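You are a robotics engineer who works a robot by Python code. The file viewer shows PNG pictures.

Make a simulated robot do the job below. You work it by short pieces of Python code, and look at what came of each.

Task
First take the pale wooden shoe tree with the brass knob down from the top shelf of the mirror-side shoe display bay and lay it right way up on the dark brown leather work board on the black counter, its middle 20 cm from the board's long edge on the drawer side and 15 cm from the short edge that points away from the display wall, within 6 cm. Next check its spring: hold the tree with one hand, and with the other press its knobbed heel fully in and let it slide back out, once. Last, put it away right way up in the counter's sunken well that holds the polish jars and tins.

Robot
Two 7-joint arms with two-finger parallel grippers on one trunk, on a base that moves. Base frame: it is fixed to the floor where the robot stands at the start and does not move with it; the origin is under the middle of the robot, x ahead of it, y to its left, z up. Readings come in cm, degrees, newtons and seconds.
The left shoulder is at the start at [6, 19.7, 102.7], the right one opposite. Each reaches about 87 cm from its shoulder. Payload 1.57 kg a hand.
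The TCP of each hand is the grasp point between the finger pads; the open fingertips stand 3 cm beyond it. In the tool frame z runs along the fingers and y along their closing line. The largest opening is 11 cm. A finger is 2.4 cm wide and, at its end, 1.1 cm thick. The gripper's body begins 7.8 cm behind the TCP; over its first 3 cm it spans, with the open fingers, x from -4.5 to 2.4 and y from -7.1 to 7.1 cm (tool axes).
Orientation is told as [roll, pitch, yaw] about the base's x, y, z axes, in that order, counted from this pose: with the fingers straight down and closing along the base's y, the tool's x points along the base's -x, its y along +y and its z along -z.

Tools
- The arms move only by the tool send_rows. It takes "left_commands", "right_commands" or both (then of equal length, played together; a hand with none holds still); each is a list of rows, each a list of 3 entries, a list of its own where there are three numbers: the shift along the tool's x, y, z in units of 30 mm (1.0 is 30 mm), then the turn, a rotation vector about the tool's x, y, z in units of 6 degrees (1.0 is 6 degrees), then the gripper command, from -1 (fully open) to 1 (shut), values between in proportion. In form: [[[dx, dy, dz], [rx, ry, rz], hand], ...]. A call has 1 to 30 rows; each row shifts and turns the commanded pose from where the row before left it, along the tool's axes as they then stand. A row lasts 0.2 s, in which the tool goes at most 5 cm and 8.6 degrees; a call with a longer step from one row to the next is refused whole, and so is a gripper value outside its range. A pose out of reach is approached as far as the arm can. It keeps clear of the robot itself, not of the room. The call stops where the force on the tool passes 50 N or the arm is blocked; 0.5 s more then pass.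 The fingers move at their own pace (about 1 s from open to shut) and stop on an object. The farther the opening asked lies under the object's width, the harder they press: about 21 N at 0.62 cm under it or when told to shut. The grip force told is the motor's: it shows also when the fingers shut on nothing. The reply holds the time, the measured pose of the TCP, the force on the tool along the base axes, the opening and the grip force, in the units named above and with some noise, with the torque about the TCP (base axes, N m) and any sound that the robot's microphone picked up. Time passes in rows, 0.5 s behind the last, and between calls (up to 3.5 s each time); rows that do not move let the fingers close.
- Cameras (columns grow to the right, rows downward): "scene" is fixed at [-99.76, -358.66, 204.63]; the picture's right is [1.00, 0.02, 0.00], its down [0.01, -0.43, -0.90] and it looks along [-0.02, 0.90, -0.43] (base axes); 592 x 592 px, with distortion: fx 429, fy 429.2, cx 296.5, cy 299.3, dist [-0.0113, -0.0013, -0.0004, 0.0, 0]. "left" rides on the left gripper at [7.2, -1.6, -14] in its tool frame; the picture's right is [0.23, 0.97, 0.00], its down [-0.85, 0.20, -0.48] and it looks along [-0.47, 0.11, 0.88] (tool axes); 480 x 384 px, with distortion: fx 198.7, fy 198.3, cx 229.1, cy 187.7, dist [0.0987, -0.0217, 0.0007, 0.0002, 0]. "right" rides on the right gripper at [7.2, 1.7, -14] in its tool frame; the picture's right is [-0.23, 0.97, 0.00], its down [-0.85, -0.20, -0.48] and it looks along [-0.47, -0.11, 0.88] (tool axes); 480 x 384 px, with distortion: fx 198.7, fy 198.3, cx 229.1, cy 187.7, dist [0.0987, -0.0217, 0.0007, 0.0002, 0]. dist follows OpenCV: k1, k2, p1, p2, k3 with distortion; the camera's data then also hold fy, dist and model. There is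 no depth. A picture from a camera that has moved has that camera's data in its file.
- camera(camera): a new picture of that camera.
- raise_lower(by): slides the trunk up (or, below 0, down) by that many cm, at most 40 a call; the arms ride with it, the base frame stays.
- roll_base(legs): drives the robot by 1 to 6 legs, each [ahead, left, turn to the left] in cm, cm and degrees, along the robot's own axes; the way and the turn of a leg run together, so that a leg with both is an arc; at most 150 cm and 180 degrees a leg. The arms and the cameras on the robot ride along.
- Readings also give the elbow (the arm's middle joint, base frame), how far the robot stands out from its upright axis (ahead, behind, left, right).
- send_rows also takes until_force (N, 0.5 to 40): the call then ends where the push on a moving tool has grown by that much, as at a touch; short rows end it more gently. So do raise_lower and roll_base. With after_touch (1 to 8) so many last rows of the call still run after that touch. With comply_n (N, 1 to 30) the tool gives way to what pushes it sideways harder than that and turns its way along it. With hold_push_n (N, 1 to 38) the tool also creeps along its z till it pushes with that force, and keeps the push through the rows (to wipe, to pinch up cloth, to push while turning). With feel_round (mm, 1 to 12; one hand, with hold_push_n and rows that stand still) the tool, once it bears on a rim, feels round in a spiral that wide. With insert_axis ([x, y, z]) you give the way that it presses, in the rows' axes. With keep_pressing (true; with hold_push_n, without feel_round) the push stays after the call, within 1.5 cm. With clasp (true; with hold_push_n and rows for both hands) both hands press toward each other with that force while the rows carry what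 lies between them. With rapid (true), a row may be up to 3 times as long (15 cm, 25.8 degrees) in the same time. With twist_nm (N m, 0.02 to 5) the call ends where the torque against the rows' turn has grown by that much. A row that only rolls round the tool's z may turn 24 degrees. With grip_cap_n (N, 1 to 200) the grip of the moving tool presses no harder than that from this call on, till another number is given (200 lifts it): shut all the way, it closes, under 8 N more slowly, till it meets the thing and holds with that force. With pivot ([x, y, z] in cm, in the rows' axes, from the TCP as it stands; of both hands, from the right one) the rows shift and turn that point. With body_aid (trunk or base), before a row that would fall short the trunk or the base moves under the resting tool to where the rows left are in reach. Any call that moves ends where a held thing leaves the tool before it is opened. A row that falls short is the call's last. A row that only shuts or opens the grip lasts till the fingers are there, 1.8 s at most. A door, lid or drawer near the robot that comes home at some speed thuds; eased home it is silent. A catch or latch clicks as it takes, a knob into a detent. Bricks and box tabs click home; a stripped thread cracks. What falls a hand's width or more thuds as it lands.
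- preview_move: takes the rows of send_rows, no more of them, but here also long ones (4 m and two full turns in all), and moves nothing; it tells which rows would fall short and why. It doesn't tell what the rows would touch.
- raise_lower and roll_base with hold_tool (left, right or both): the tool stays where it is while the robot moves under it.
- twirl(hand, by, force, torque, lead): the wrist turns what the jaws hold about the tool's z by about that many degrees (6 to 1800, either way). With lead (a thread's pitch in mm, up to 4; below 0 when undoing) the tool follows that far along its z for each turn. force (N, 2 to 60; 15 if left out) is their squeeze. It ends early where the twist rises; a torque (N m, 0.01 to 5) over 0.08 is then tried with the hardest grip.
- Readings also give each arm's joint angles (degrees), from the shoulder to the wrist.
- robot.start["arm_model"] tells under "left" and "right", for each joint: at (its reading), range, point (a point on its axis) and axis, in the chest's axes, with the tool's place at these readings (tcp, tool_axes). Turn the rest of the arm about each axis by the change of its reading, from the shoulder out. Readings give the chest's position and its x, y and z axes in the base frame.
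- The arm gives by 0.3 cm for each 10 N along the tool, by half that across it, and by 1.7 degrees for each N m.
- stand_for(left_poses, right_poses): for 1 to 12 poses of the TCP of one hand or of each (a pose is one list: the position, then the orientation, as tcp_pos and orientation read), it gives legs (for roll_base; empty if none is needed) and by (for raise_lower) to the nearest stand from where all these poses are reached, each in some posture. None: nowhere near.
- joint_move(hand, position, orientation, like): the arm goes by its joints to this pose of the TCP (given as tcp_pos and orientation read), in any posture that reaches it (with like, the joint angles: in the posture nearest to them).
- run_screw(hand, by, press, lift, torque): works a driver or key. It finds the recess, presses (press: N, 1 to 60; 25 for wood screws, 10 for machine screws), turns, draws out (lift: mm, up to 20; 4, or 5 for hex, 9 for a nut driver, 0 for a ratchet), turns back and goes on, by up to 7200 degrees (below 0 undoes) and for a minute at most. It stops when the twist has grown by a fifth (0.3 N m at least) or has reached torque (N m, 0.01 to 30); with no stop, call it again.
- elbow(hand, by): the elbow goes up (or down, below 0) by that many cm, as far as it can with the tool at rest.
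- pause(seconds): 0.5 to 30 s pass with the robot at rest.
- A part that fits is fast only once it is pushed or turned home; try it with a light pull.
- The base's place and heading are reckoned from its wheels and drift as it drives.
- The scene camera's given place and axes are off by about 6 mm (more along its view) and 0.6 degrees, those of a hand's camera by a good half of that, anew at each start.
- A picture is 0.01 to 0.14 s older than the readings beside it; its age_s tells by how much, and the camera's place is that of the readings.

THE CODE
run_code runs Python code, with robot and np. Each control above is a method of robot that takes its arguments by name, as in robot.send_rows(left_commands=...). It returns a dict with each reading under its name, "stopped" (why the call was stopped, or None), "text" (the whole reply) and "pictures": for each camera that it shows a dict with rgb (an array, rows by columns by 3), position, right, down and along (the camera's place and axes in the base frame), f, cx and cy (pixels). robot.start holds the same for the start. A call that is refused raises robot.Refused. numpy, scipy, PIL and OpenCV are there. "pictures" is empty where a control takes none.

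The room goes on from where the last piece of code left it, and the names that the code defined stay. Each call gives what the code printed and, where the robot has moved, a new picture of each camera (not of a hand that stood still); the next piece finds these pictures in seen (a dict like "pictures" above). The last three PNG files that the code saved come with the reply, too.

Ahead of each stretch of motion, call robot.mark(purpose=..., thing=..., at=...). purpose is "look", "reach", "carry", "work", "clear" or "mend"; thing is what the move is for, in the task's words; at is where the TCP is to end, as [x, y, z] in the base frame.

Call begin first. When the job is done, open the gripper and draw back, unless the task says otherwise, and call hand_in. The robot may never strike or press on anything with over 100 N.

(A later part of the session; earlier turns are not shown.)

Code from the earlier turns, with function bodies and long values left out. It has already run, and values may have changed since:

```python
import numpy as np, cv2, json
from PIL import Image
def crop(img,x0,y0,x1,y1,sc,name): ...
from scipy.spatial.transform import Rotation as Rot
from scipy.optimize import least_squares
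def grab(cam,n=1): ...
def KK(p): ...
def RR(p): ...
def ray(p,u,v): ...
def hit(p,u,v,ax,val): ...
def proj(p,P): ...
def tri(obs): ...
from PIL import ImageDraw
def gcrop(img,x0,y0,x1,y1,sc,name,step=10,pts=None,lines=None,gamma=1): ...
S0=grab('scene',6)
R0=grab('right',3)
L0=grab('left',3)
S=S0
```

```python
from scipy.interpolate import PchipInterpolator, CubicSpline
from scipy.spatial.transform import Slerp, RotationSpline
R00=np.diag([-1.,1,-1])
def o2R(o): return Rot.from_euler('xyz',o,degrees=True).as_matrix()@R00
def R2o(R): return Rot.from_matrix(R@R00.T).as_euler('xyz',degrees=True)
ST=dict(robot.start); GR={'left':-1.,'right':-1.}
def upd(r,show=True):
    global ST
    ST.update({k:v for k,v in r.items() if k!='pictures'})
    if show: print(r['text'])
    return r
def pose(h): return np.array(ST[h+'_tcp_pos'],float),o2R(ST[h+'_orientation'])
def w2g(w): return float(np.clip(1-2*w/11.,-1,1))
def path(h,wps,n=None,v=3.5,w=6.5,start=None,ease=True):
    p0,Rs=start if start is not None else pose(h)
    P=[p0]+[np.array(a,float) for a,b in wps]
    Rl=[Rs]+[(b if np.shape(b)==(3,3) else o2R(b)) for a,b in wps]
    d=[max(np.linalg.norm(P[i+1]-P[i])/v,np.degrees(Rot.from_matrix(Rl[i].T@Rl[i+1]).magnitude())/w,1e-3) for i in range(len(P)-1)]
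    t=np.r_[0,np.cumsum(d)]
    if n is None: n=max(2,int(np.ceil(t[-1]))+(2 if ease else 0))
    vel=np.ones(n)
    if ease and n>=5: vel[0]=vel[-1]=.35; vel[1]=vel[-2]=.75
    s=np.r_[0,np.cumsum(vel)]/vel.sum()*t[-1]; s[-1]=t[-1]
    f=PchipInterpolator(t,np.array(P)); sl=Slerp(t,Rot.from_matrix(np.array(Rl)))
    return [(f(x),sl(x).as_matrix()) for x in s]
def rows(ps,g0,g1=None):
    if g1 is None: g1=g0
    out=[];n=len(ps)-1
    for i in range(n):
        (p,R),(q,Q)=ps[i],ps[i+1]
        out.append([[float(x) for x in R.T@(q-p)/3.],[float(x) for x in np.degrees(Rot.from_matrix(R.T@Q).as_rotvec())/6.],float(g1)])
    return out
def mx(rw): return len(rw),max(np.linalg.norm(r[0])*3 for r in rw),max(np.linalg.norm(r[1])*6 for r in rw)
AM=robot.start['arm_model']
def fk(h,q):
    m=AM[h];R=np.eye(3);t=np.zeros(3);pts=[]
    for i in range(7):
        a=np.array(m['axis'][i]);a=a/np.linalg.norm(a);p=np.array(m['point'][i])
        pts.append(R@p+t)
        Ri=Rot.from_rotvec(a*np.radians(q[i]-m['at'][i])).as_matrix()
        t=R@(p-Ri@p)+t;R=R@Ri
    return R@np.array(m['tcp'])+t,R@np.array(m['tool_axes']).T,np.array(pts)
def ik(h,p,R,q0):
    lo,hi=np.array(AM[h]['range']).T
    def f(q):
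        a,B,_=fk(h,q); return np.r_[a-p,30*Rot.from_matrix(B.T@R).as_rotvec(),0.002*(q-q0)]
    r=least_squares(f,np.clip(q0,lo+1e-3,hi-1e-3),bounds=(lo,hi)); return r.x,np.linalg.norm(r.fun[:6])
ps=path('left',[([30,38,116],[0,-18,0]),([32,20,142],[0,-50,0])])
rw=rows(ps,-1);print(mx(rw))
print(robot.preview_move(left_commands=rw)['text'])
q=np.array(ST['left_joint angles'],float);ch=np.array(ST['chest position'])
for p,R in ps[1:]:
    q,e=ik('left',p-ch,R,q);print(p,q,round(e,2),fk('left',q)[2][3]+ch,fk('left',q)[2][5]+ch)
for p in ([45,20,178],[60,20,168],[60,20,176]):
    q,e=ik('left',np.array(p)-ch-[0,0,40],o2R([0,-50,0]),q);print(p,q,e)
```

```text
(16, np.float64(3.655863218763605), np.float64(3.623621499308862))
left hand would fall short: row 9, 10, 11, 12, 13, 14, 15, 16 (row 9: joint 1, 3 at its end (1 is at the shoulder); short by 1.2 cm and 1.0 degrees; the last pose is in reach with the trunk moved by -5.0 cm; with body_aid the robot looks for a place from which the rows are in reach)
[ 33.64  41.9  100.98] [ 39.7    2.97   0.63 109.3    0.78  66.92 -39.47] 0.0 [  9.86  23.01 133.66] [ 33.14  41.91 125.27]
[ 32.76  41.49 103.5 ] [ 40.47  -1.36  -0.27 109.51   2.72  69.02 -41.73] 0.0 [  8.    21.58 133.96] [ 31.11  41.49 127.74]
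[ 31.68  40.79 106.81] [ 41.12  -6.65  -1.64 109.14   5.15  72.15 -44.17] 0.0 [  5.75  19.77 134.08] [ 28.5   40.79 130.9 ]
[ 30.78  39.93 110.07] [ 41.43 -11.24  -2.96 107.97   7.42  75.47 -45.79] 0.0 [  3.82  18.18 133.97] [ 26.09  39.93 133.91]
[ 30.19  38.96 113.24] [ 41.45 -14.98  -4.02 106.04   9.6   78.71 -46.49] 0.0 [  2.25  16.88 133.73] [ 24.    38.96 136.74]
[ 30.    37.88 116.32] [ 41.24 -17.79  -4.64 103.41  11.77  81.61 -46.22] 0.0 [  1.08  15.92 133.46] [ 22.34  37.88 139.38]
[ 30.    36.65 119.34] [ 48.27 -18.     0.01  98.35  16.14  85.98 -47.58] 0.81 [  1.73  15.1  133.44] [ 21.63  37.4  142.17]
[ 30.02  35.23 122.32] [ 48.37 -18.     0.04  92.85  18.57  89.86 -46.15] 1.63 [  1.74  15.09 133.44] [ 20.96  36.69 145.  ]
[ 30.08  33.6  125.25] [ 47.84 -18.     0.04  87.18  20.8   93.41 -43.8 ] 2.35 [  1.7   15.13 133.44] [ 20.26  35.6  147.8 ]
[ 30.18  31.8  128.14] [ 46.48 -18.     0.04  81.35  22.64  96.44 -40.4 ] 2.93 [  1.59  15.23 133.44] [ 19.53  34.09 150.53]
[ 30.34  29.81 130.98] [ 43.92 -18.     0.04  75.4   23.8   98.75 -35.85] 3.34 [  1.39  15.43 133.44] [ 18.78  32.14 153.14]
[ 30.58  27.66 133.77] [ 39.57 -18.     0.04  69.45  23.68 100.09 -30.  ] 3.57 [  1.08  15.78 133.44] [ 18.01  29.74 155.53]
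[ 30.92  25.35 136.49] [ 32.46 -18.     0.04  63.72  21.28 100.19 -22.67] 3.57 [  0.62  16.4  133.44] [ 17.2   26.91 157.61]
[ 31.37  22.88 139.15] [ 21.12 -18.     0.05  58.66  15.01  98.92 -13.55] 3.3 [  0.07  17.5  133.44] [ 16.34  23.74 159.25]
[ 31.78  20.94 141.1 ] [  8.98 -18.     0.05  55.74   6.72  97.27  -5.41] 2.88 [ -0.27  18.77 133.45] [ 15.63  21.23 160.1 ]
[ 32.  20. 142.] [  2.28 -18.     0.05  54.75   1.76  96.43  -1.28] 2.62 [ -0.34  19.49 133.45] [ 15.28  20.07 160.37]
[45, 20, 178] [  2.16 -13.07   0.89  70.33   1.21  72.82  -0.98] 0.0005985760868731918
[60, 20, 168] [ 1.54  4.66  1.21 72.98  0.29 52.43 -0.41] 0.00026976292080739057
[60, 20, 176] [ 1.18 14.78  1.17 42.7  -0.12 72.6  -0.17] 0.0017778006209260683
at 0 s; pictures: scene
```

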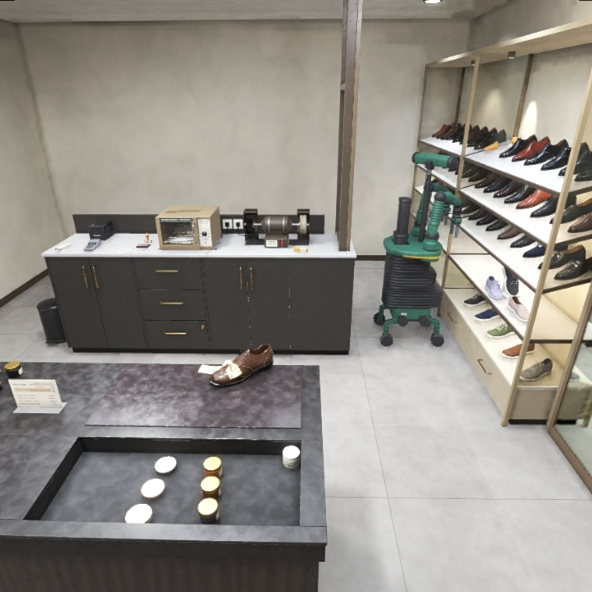

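```python
for z in (96,98,100): print(z,hit(L0,30,214,2,z),hit(L0,30,227,2,z),hit(R0,460,234,2,z),hit(R0,460,249,2,z))
ps=path('left',[([32.5,36,117],[0,-8,0]),([34.5,21,139],[0,-37,0])])
rw=rows(ps,-1);print(mx(rw))
print(robot.preview_move(left_commands=rw)['text'])
q=np.array(ST['left_joint angles'],float);ch=np.array(ST['chest position'])
for p,R in ps[1:]:
    q,e=ik('left',p-ch,R,q);print(p,q,round(e,2),(p+R@[-4.5,0,-7.8])[0].round(1),(p+R@[-1.2,0,3])[0].round(1))
```

```text
96 [43.78 23.52 96.  ] [45.57 23.2  96.  ] [44.49 24.7  96.  ] [46.82 25.24 96.  ]
98 [41.87 25.41 98.  ] [43.46 25.13 98.  ] [42.19 22.41 98.  ] [44.26 22.89 98.  ]
100 [ 39.97  27.31 100.  ] [ 41.35  27.06 100.  ] [ 39.9   20.12 100.  ] [ 41.71  20.54 100.  ]
(15, np.float64(3.4984239325323907), np.float64(3.703586074616931))
every row is in reach
[ 33.88  41.77 100.97] [ 39.28   3.59   0.95 108.58   0.23  67.59 -38.52] 0.0 38.3 35.1
[ 33.53  41.09 103.46] [ 39.29   0.61   0.96 107.31   1.02  70.96 -38.74] 0.0 37.8 34.8
[ 33.13  40.07 106.74] [ 39.16  -2.89   1.04 105.07   2.02  75.51 -38.65] 0.0 37.2 34.5
[ 32.81  38.94 109.96] [ 38.89  -5.81   1.25 102.24   2.98  80.05 -38.11] 0.0 36.7 34.2
[ 32.6   37.71 113.11] [ 38.52  -8.12   1.63  98.83   3.91  84.52 -37.13] 0.0 36.2 34.1
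[ 32.5   36.37 116.19] [ 38.06  -9.79   2.22  94.84   4.83  88.87 -35.7 ] 0.0 35.9 34.1
[ 32.51  34.94 119.18] [ 37.67 -11.91   2.46  91.49   6.67  91.71 -34.5 ] 0.0 35.5 34.2
[ 32.58  33.37 122.14] [ 37.23 -13.97   2.74  88.19   8.8   93.85 -32.98] 0.0 35.0 34.5
[ 32.7   31.66 125.04] [ 36.74 -15.61   3.33  84.54  10.82  95.75 -30.87] 0.0 34.6 34.8
[ 32.89  29.82 127.9 ] [ 36.22 -16.81   4.27  80.53  12.69  97.34 -28.19] 0.0 34.2 35.1
[ 33.15  27.85 130.7 ] [ 35.72 -17.56   5.66  76.15  14.32  98.6  -24.97] 0.0 33.9 35.5
[ 33.5   25.76 133.44] [ 35.28 -17.83   7.57  71.37  15.6   99.52 -21.25] 0.0 33.6 36.0
[ 33.92  23.56 136.13] [ 34.95 -17.57  10.17  66.1   16.32 100.12 -17.03] 0.0 33.5 36.6
[ 34.3   21.83 138.09] [ 34.82 -16.96  12.72  61.75  16.34 100.39 -13.54] 0.0 33.4 37.0
[ 34.5  21.  139. ] [ 34.8  -16.54  14.14  59.58  16.14 100.48 -11.81] 0.0 33.4 37.3
at 0 s; pictures: scene
```

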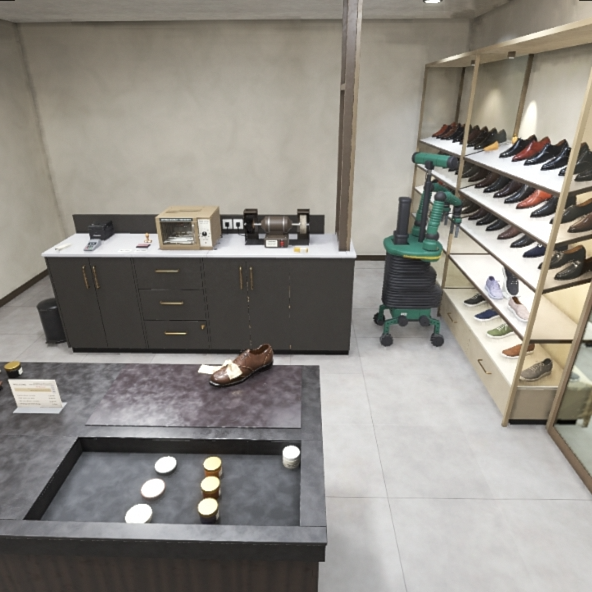

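```python
ps=path('left',[([31.8,39.5,109],[0,-3,0]),([32.7,31.5,125],[0,-17,0]),([34.5,21,139],[0,-37,0])])
rw=rows(ps,-1);print(mx(rw))
t=robot.preview_move(left_commands=rw)['text'];print(t)
if t.startswith('every'):
    robot.mark(purpose='reach',thing='pale wooden shoe tree on the top shelf',at=[34.5,21,179])
    r=upd(robot.send_rows(left_commands=rw))
    if r['stopped'] is None and r['stands out'][0]<39.5:
        r=upd(robot.raise_lower(by=40))
```

```text
(15, np.float64(3.480090896646864), np.float64(3.9035520621351765))
every row is in reach
time: 4.1
left_tcp_pos: [34.44, 20.84, 139.21]
left_orientation: [-0.4, -37.1, 0.3]
left_contact_force: [0.7, 0.1, 0.1]
left_moment: [0.0, 0.0, 0.02]
left_gripper_width: 11.02
left_grip_force: 0.0
left_joint angles: [31.3, -15.9, 12.6, 58.0, 14.5, 101.3, -10.2]
left_elbow: [1.83, 16.24, 133.67]
right_tcp_pos: [31.22, 2.28, 99.88]
right_orientation: [-0.2, 0.1, 0.0]
right_contact_force: [-0.4, -0.4, -0.1]
right_moment: [0.04, -0.01, -0.01]
right_gripper_width: 10.98
right_grip_force: 0.1
right_joint angles: [-18.0, 0.3, 23.4, 114.1, -0.1, 65.8, 41.5]
right_elbow: [8.73, -17.32, 133.62]
left joints allow a turn about the tool's z of: [170.0, -20.0]
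trunk travel left (down, up): [-52.2, 46.8]
robot x, y, heading: [-0.27, -0.24, 0.1]
stands out: [37.3, 29.0, 29.0, 28.1]
chest position: [0.16, 0.0, 102.69]
chest axes: [[1.0, 0.0, -0.0008], [0.0, 1.0, -0.0005], [0.0008, 0.0005, 1.0]]
time: 9.5
left_tcp_pos: [34.66, 20.88, 179.21]
left_orientation: [-0.4, -36.9, 0.3]
left_contact_force: [-0.4, -0.5, 0.6]
left_moment: [-0.03, 0.02, 0.0]
left_gripper_width: 11.02
left_grip_force: 0.1
left_joint angles: [30.6, -15.8, 12.4, 58.0, 14.2, 101.2, -10.0]
left_elbow: [2.05, 16.56, 173.82]
right_tcp_pos: [31.24, 2.33, 139.85]
right_orientation: [-0.2, 0.1, 0.0]
right_contact_force: [-0.2, 0.6, -0.3]
right_moment: [0.0, -0.01, 0.02]
right_gripper_width: 10.98
right_grip_force: 0.1
right_joint angles: [-14.4, 0.4, 27.0, 113.9, -0.2, 65.8, 41.5]
right_elbow: [9.04, -17.26, 173.71]
trunk travel left (down, up): [-92.2, 6.8]
robot x, y, heading: [-0.27, -0.24, 0.1]
stands out: [37.4, 29.0, 29.0, 27.8]
chest position: [0.16, -0.02, 142.56]
chest axes: [[1.0, 0.0, -0.001], [0.0, 1.0, -0.0006], [0.001, 0.0006, 1.0]]
at 10 s; pictures: scene, right, left
```

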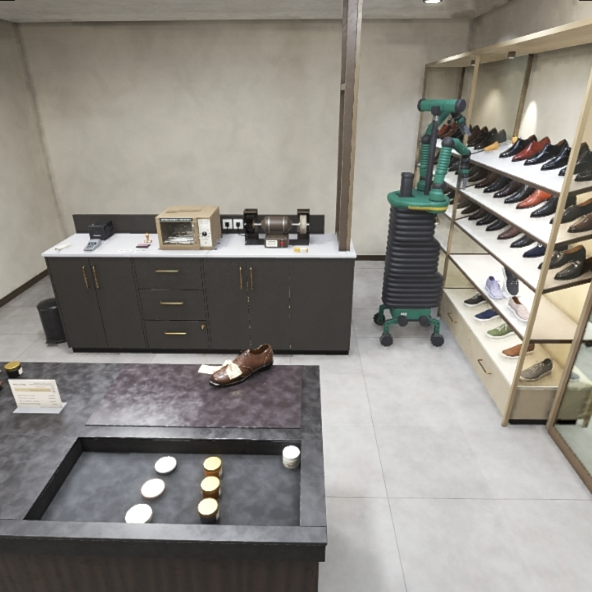

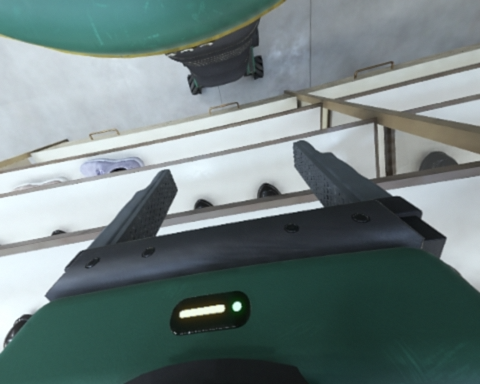

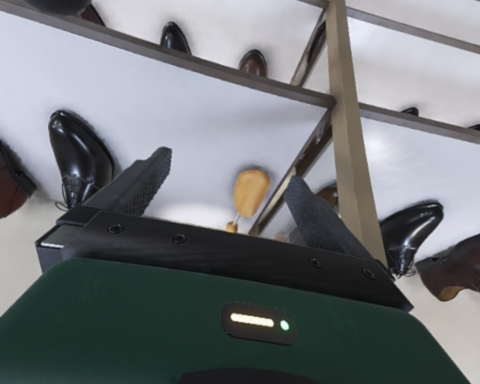

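```python
L1=grab('left',4); S1=grab('scene',4)
print({k:v for k,v in L1.items() if k!='rgb'})
gcrop(L1['rgb'],200,150,300,245,11,'a.png')
gcrop(L1['rgb'],0,0,480,320,2.5,'b.png',20)
gcrop(S1['rgb'],410,90,540,200,9,'c.png')
```

```text
{'position': array([ 20.45,  19.19, 186.05]), 'right': array([-0.19,  0.97, -0.14]), 'down': array([0.4 , 0.21, 0.9 ]), 'along': array([ 0.9 ,  0.11, -0.42]), 'f': 198.7, 'cx': 229.1, 'cy': 187.7, 'fy': 198.3, 'dist': array([ 0.1 , -0.02,  0.  ,  0.  ,  0.  ]), 'model': 'radial', 'age_s': 0.026}
at 10 s; pictures: a.png, b.png, c.png
```

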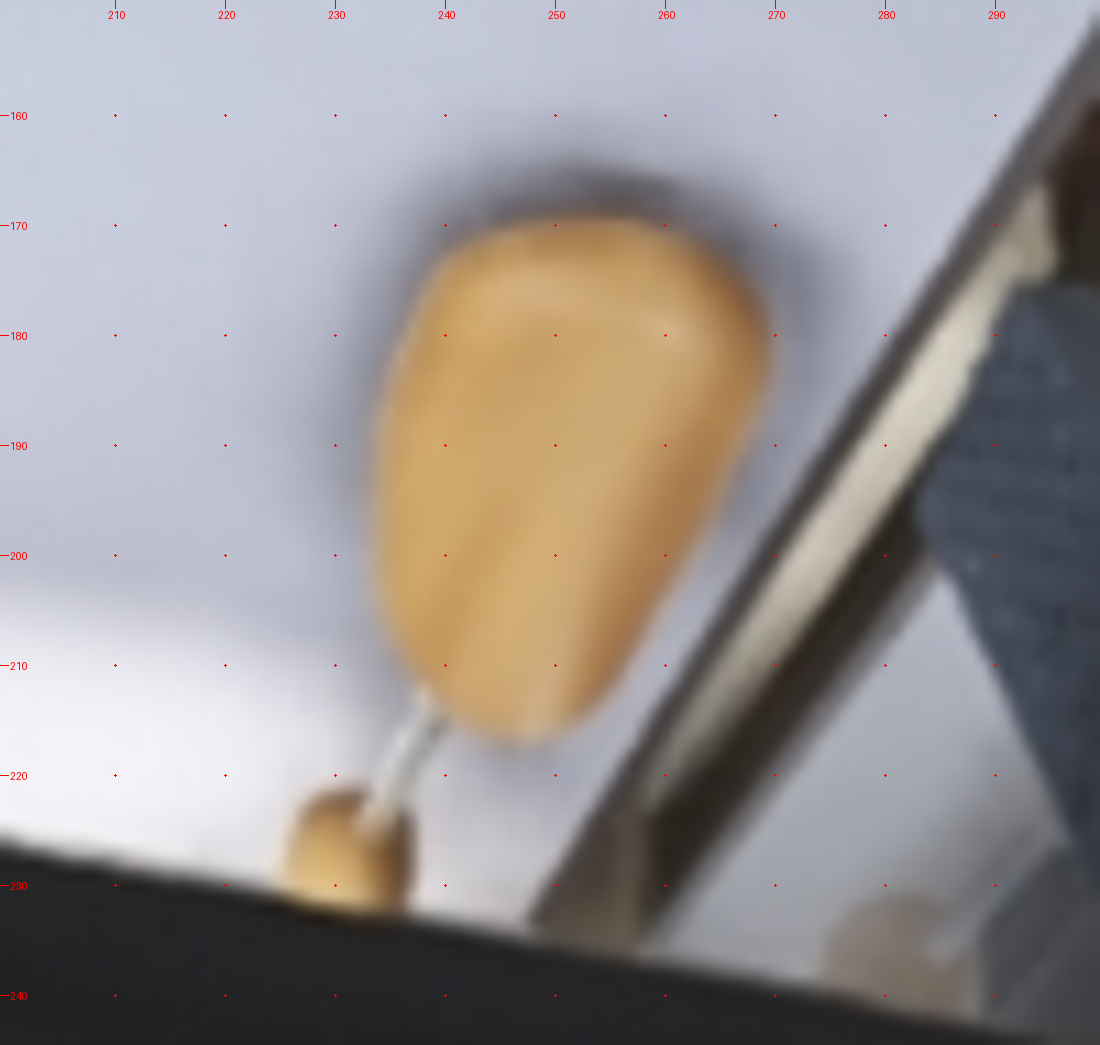

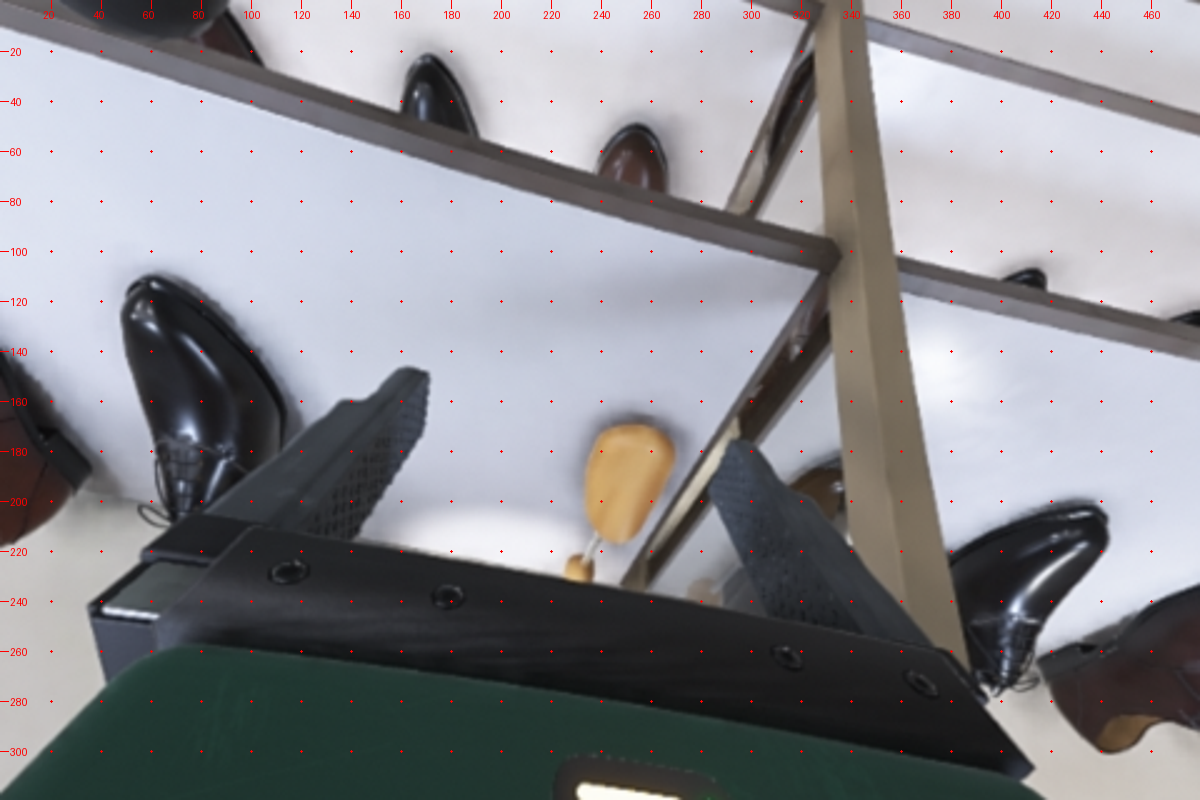

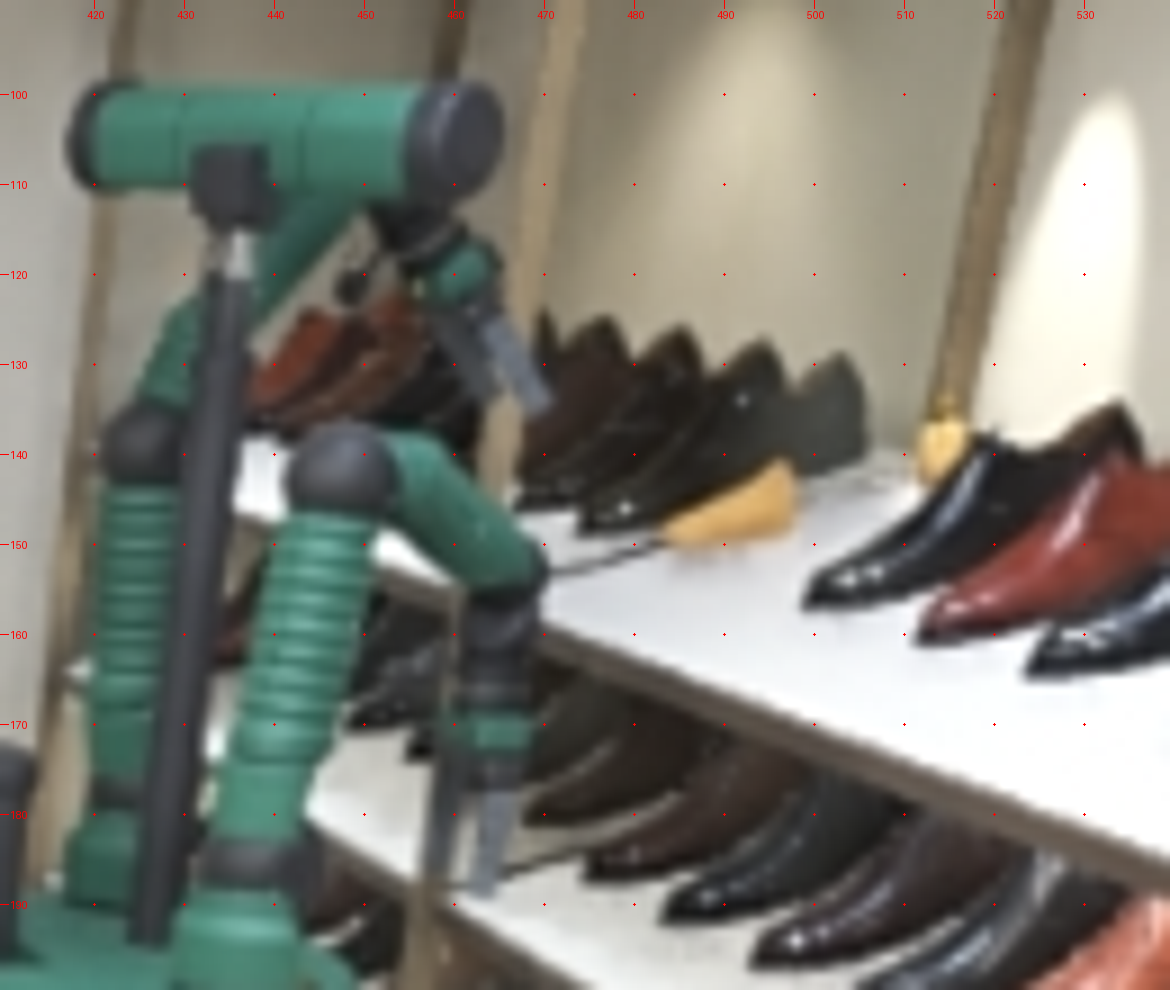

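```python
p,R=pose('left');print('L tips',proj(S1,[p+R@[0,-6,3],p+R@[0,6,3]]))
p,R=pose('right');print('R tips',proj(S1,[p+R@[0,-6,3],p+R@[0,6,3]]),'elbows',proj(S1,[ST['left_elbow'],ST['right_elbow']]))
for du,dv in ((0,0),(2,0)):
    print('corner',tri([(L1,331,108),(S1,463+du,156+dv)]))
    print('toe tip',tri([(L1,255,171),(S1,483.3+du,149+dv)]))
    print('toe top',tri([(L1,247,217),(S1,496.5+du,140.5+dv)]))
    print('heel front bottom',tri([(L1,232,221.5),(S1,512+du,143.5+dv)]))
    print('shoe tip',tri([(L1,58,110),(S1,499+du,156.5+dv)]))
print('post edge',hit(L1,338,100,0,40.3),hit(L1,358,100,0,40.3),hit(L1,331,100,0,42.8))
for uv in [(327,108),(298,155),(270,198),(248,233)]: print(hit(L1,*uv,1,35.5),hit(L1,*uv,1,36.5))
```

```text
L tips [[472.75 134.53]
 [467.67 133.45]]
R tips [[465.85 188.82]
 [460.99 186.07]] elbows [[429.24 138.1 ]
 [450.41 142.3 ]]
corner (array([ 40.09,  35.94, 158.36]), [1.5548455071729177, 1.5548455071729181])
toe tip (array([ 52.7 ,  27.85, 165.15]), [0.9613312039957659, 0.9613312039957154])
toe top (array([ 62.92,  29.55, 171.69]), [0.6237144060507829, 0.6237144060507994])
heel front bottom (array([ 76.02,  28.43, 169.56]), [0.7266859949935456, 0.7266859949935204])
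shoe tip (array([ 51.9 ,  -7.22, 163.05]), [0.6239277862149264, 0.6239277862149349])
corner (array([ 41.27,  36.23, 157.98]), [0.8270302063656185, 0.8270302063656045])
toe tip (array([ 54.23,  28.12, 164.75]), [0.4971473213143239, 0.4971473213143218])
toe top (array([ 64.68,  29.94, 171.4 ]), [0.3503579658188173, 0.35035796581882406])
heel front bottom (array([ 77.76,  28.69, 169.32]), [0.4870368056190058, 0.487036805619045])
shoe tip (array([ 52.92,  -7.94, 162.82]), [0.22717476496380523, 0.22717476496378206])
post edge [ 40.3   35.96 158.53] [ 40.3   39.28 157.5 ] [ 42.8   36.78 155.47]
[ 42.16  35.5  158.35] [ 43.5   36.5  156.65]
[ 51.19  35.5  161.47] [ 53.08  36.5  159.96]
[ 65.4   35.5  165.38] [ 68.16  36.5  164.11]
[ 84.19  35.5  170.76] [ 88.1   36.5  169.82]
at 10 s; pictures: none, as the robot has not moved
```

```python
ps=path('left',[([43,24,179.5],[0,-43,0]),([50.5,26.5,177.8],[0,-47,0])])
rw=rows(ps,-1);print(mx(rw))
t=robot.preview_move(left_commands=rw)['text'];print(t)
if t.startswith('every'):
    robot.mark(purpose='reach',thing='pale wooden shoe tree on the top shelf',at=[50.5,26.5,177.8])
    r=upd(robot.send_rows(left_commands=rw))
    L2=grab('left',4)
    gcrop(L2['rgb'],170,90,310,245,7,'a.png')
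    gcrop(L2['rgb'],0,0,480,320,2.5,'b.png',20)
```

```text
(7, np.float64(3.2605326977658917), np.float64(2.2406872429250315))
every row is in reach
time: 12.0
left_tcp_pos: [50.34, 26.57, 177.91]
left_orientation: [0.5, -47.2, -0.6]
left_contact_force: [1.0, 0.5, 0.2]
left_moment: [-0.01, -0.02, -0.01]
left_gripper_width: 11.02
left_grip_force: 0.0
left_joint angles: [28.7, 0.6, 14.9, 54.1, 10.0, 79.1, -11.9]
left_elbow: [9.46, 20.79, 173.55]
right_tcp_pos: [31.26, 2.34, 139.88]
right_orientation: [-0.2, 0.1, 0.0]
right_contact_force: [0.6, -0.1, -0.4]
right_moment: [-0.01, 0.02, 0.02]
right_gripper_width: 10.98
right_grip_force: 0.0
right_joint angles: [-14.4, 0.3, 27.0, 114.0, -0.2, 65.9, 41.5]
right_elbow: [8.87, -17.39, 173.66]
left joints allow a turn about the tool's z of: [160.0, -180.0]
trunk travel left (down, up): [-92.2, 6.8]
robot x, y, heading: [-0.27, -0.24, 0.1]
stands out: [53.3, 29.0, 33.7, 27.8]
chest position: [0.21, 0.01, 142.57]
chest axes: [[1.0, 0.0, -0.0014], [0.0, 1.0, -0.0009], [0.0014, 0.0009, 1.0]]
at 12 s; pictures: scene, left, a.png, b.png
```

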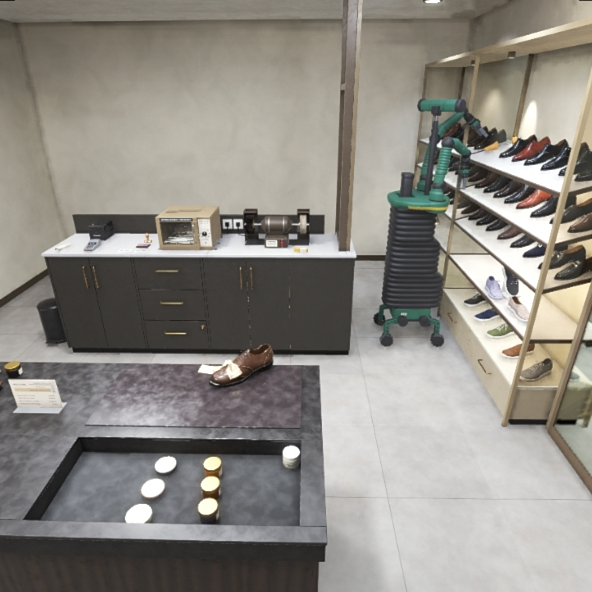

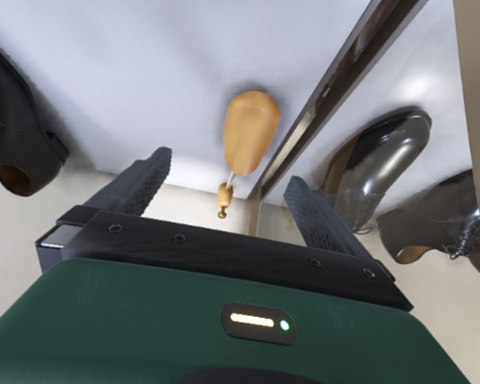

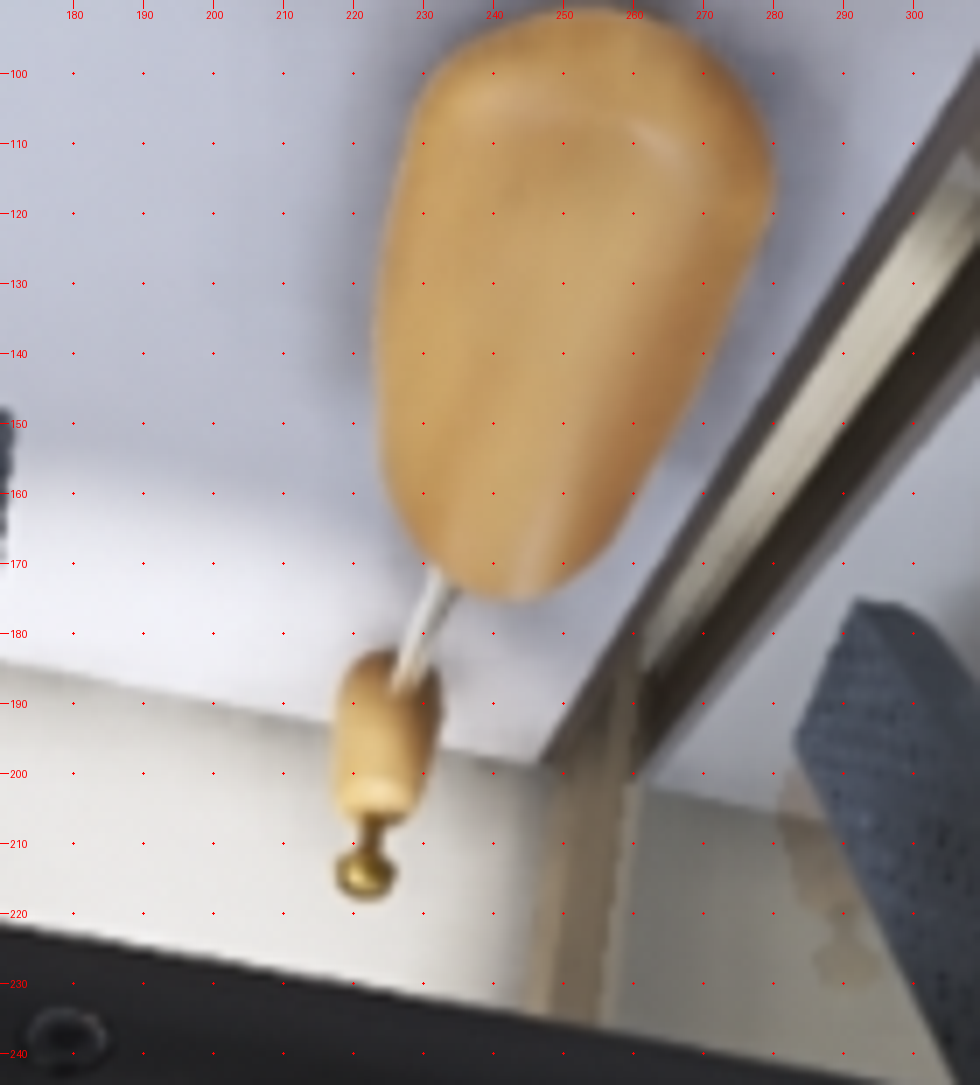

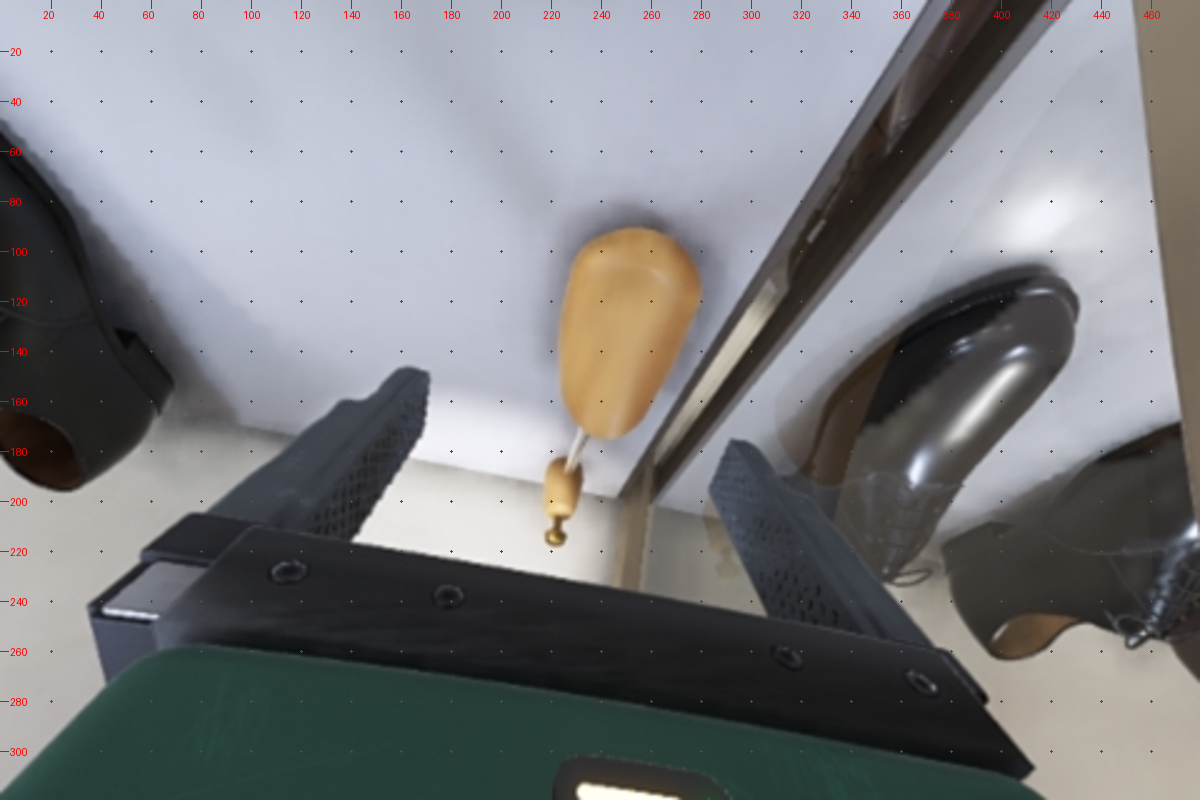

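```python
S2=grab('scene',4)
pl=np.array([34.66,20.88,179.21]);Rl=o2R([-.4,-36.9,.3]);pr=np.array([31.24,2.33,139.85])
cal=[(pl+Rl@[0,-6,3],(469.8,134.8)),(pl+Rl@[0,6,3],(464.3,133.3)),(pr+[0,-6,-3],(463.2,189)),(pr+[0,6,-3],(458.3,187)),
([2.05,16.56,173.82],(425.8,138.8)),([9.04,-17.26,173.71],(447.3,142.3)),([31.23,-3.67,96.9],(455.7,237)),([8.55,-17.25,133.94],(439.8,196.5))]
def adj(p,x):
    q=dict(p);M=Rot.from_rotvec(x[:3]).as_matrix()
    for k in('right','down','along'): q[k]=M@np.array(p[k])
    if len(x)>3: q['position']=np.array(p['position'])+x[3:]
    return q
r_=least_squares(lambda x:np.r_[(proj(adj(S0,x),[a for a,b in cal])-np.array([b for a,b in cal])).ravel(),x*50],np.zeros(3));XS=r_.x;print(np.degrees(XS),r_.fun)
SC=adj(S0,XS)
print('knob',tri([(L2,221.7,214.3),(SC,514.8,134)]))
print('heel bottom',tri([(L2,226,182.3),(L1,232,221.5),(SC,512,143.5)]))
print('rod@heel',tri([(L2,227.3,187.5),(L1,233.5,224),(SC,511.5,141.5)]))
print('toe tip',tri([(L2,256,92),(L1,255,170),(SC,483.5,149.5)]))
print('toe top',tri([(L2,243,175.3),(L1,247,217),(SC,496.5,140.5)]))
print('toe top 2',tri([(L2,243,175.3),(L1,247,217)]))
print('corner',tri([(L1,327,108),(SC,464,155.7)]))
# shelf side edge line from two views
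def plane(p,a,b):
    o,d=ray(p,*a);_,e=ray(p,*b);n=np.cross(d,e);return o,n/np.linalg.norm(n)
o1,n1=plane(L1,(327,108),(248,233));
for uv in [(369,1),(309,97),(246.5,199)]:
    o,d=ray(L2,*uv);print('edge',o+d*((o1-o)@n1)/(d@n1),hit(L2,*uv,1,35.8))
# rectified view on planes parallel to shelf
def rect(p,O,ex,ey,xr,yr,s=30):
    X,Y=np.meshgrid(np.arange(xr[0],xr[1],1/s),np.arange(yr[1],yr[0],-1/s))
    P=np.array(O)+X[...,None]*np.array(ex)+Y[...,None]*np.array(ey)
    uv=proj(p,P.reshape(-1,3)).reshape(X.shape+(2,)).astype(np.float32)
    im=Image.fromarray(cv2.remap(p['rgb'],uv[...,0],uv[...,1],cv2.INTER_CUBIC));d=ImageDraw.Draw(im)
    st=2 if s>=20 else (5 if s>=8 else 10)
    for x in range(int(np.ceil(xr[0]/st))*st,int(xr[1]),st):
        d.text(((x-xr[0])*s-6,0),str(x),fill=(255,0,0))
        for y in range(int(np.ceil(yr[0]/st))*st,int(yr[1]),st):
            a,b=(x-xr[0])*s,(yr[1]-y)*s;d.ellipse([a-1,b-1,a+1,b+1],fill=(255,0,0))
    for y in range(int(np.ceil(yr[0]/st))*st,int(yr[1]),st): d.text((0,(yr[1]-y)*s-5),str(y),fill=(255,0,0))
    return im
def vstack(ims,name):
    W=max(i.width for i in ims);o=Image.new('RGB',(W,sum(i.height for i in ims)));y=0
    for i in ims:o.paste(i,(0,y));y+=i.height
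    o.save(name)
vstack([rect(p,[0,0,164.6-55*.3],[1,0,.3],[0,1,0],(48,88),(20,40),28) for p in (L1,L2)],'a.png')
vstack([rect(p,[0,28.7,0],[1,0,0],[0,0,1],(38,90),(156,184),20) for p in (SC,adj(S2,XS))],'b.png')
```

```text
[ 0.17  0.32 -0.37] [-0.26  0.12  0.16  0.58 -0.06  0.1  -0.02 -0.66  0.41 -0.04  0.05  0.51  0.03 -0.42 -0.22 -0.3   0.15  0.28 -0.32]
knob (array([ 79.84,  29.34, 176.52]), [0.05472360926880431, 0.054723609268708874])
heel bottom (array([ 78.92,  28.92, 169.21]), [0.06519123147872953, 0.28146406932332846, 0.3209652203650519])
rod@heel (array([ 78.26,  29.34, 170.47]), [0.12881448090750452, 0.1339068994531028, 0.005957984331403942])
toe tip (array([ 55.33,  28.38, 164.26]), [0.08631787673560265, 0.17248687673335777, 0.17883541269553413])
toe top (array([ 65.79,  30.25, 171.31]), [0.06972732821067609, 0.12398245964373084, 0.11174432024866054])
toe top 2 (array([ 67.33,  30.56, 170.85]), [0.06452117833850501, 0.06452117833848835])
corner (array([ 42.05,  35.52, 158.29]), [0.13147942959170977, 0.1314794295917397])
edge [ 47.83  35.96 159.06] [ 47.65  35.8  159.39]
edge [ 56.4   35.66 162.22] [ 56.68  35.8  161.96]
edge [ 85.39  35.67 170.76] [ 85.99  35.8  170.62]
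at 12 s; pictures: a.png, b.png
```

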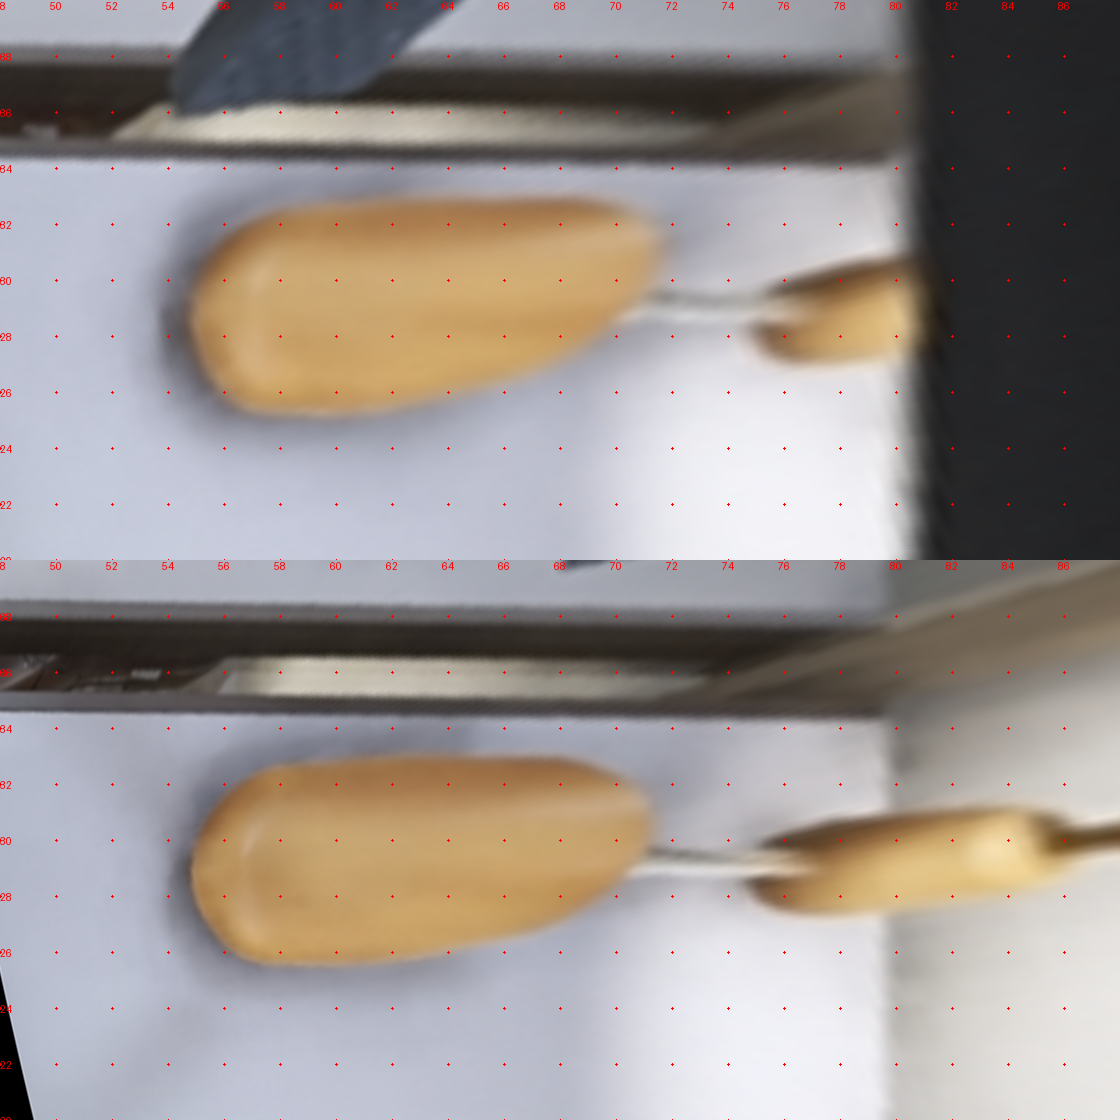

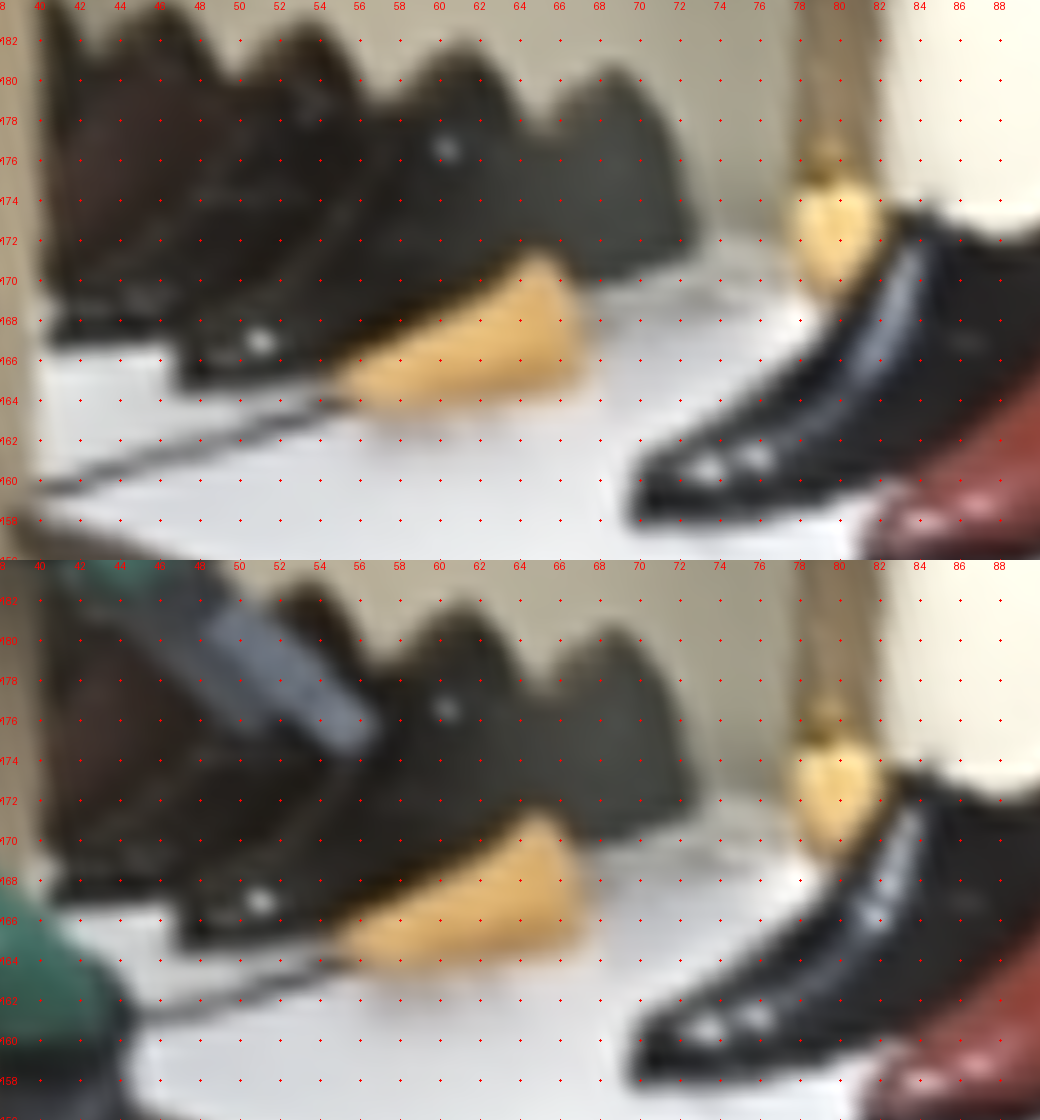

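```python
print('glass',(hit(L2,290,227,0,79.84)+[79.84,29.34,176.52])/2)
Rg=o2R([0,-50,3]);G=np.array([63.5,29.5,168.15])
pre=G-2.2*Rg[:,2]
ps=path('left',[(G-8*Rg[:,2]+[0,-.1,.5],Rg),(pre,Rg)],v=2.6)
rw=rows(ps,w2g(10.1));print(mx(rw))
t=robot.preview_move(left_commands=rw)['text'];print(t)
if t.startswith('every'):
    robot.mark(purpose='reach',thing='toe block of the shoe tree',at=[float(x) for x in G])
    r=upd(robot.send_rows(left_commands=rw))
    L3=grab('left',4)
    gcrop(L3['rgb'],100,20,380,260,4,'a.png',20)
```

```text
glass [ 79.84  37.44 176.53]
(8, np.float64(2.3970969496686143), np.float64(1.1877950090247755))
every row is in reach
time: 14.1
left_tcp_pos: [61.82, 29.44, 169.49]
left_orientation: [0.1, -49.8, 3.1]
left_contact_force: [-0.9, -0.7, -0.3]
left_moment: [0.01, 0.01, 0.0]
left_gripper_width: 10.1
left_grip_force: 0.0
left_joint angles: [24.4, 11.7, 15.3, 60.8, 3.2, 58.4, -8.1]
left_elbow: [15.05, 22.94, 172.29]
right_tcp_pos: [31.22, 2.34, 139.87]
right_orientation: [-0.2, 0.1, 0.0]
right_contact_force: [0.3, -1.0, -0.1]
right_moment: [0.01, 0.0, 0.0]
right_gripper_width: 10.98
right_grip_force: 0.0
right_joint angles: [-14.4, 0.1, 27.1, 114.1, -0.1, 65.8, 41.5]
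right_elbow: [8.54, -17.47, 173.92]
left joints allow a turn about the tool's z of: [170.0, -180.0]
trunk travel left (down, up): [-92.2, 6.8]
robot x, y, heading: [-0.27, -0.24, 0.1]
stands out: [65.2, 29.0, 36.0, 27.8]
chest position: [0.18, 0.2, 142.63]
chest axes: [[1.0, 0.0, -0.0015], [0.0, 1.0, -0.001], [0.0015, 0.001, 1.0]]
at 14 s; pictures: scene, left, a.png
```

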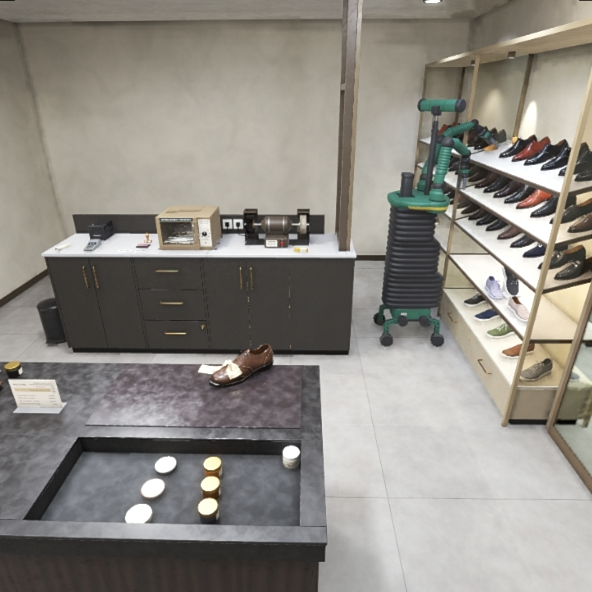

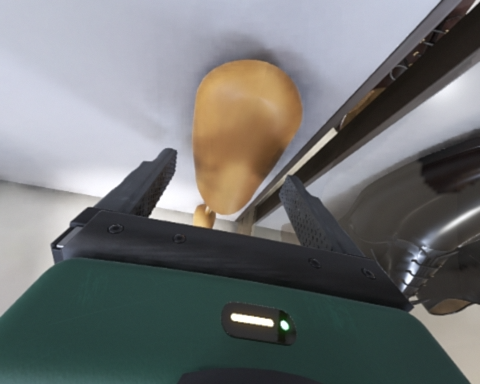

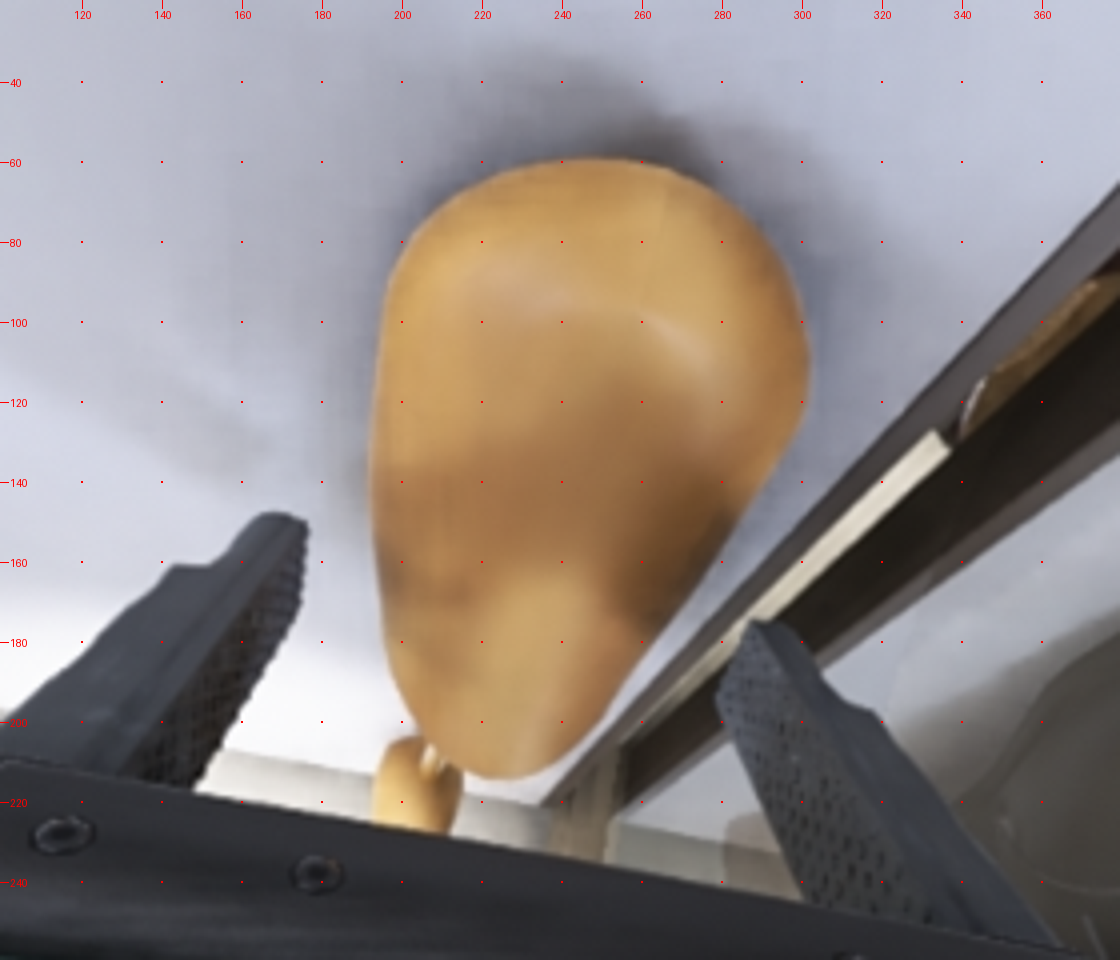

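```python
print('toe top',tri([(L2,243,175.3),(L1,247,217),(L3,222,214)]))
print('toe tip',tri([(L2,256,91),(L1,255,169.5),(L3,252,59.5)]))
print('heel bottom',tri([(L2,226,182.3),(L1,232,221.5),(L3,205,203)]))
print('shelf back corner',tri([(L2,246.5,199),(L3,234.5,221)]))
o1,n1=plane(L3,(380,65),(234.5,221))
for uv in [(327,108),(298,155),(270,198),(248,233)]:
    o,d=ray(L1,*uv);print('edge',o+d*((o1-o)@n1)/(d@n1))
p,R=pose('left');print(proj(L3,[p+R@[1,-5.05,3],p+R@[-1,-5.05,3],p+R@[1,5.05,3],p+R@[-1,5.05,3]]))
def wood(p,seed):
    a=p['rgb'].astype(float);m=((a[...,0]-a[...,2])>38).astype(np.uint8)
    n,l=cv2.connectedComponents(m);return (l==l[seed[1],seed[0]])
vstack([rect(p,[0,0,158.1+2.1-42.05*.292],[1,0,.292],[0,1,0],(50,78),(22,37),28) for p in (L1,L2,L3)],'a.png')
```

```text
toe top (array([ 65.04,  29.93, 171.61]), [0.24420208890508927, 0.06303521284371937, 0.2908032793333775])
toe tip (array([ 55.42,  28.31, 164.21]), [0.14998861323720158, 0.053564249367720695, 0.09702537960486117])
heel bottom (array([ 79.28,  28.89, 169.26]), [0.14161431035713873, 0.13165326733315205, 0.11821454114310219])
shelf back corner (array([ 84.9 ,  35.49, 170.88]), [0.0701169993317519, 0.07011699933175718])
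edge [ 41.78  35.21 158.83]
edge [ 52.5   36.19 160.43]
edge [ 66.43  35.87 164.9 ]
edge [ 85.61  35.86 170.42]
[[176.83 147.76]
 [174.6  168.51]
 [286.51 172.09]
 [278.93 190.43]]
at 14 s; pictures: a.png
```

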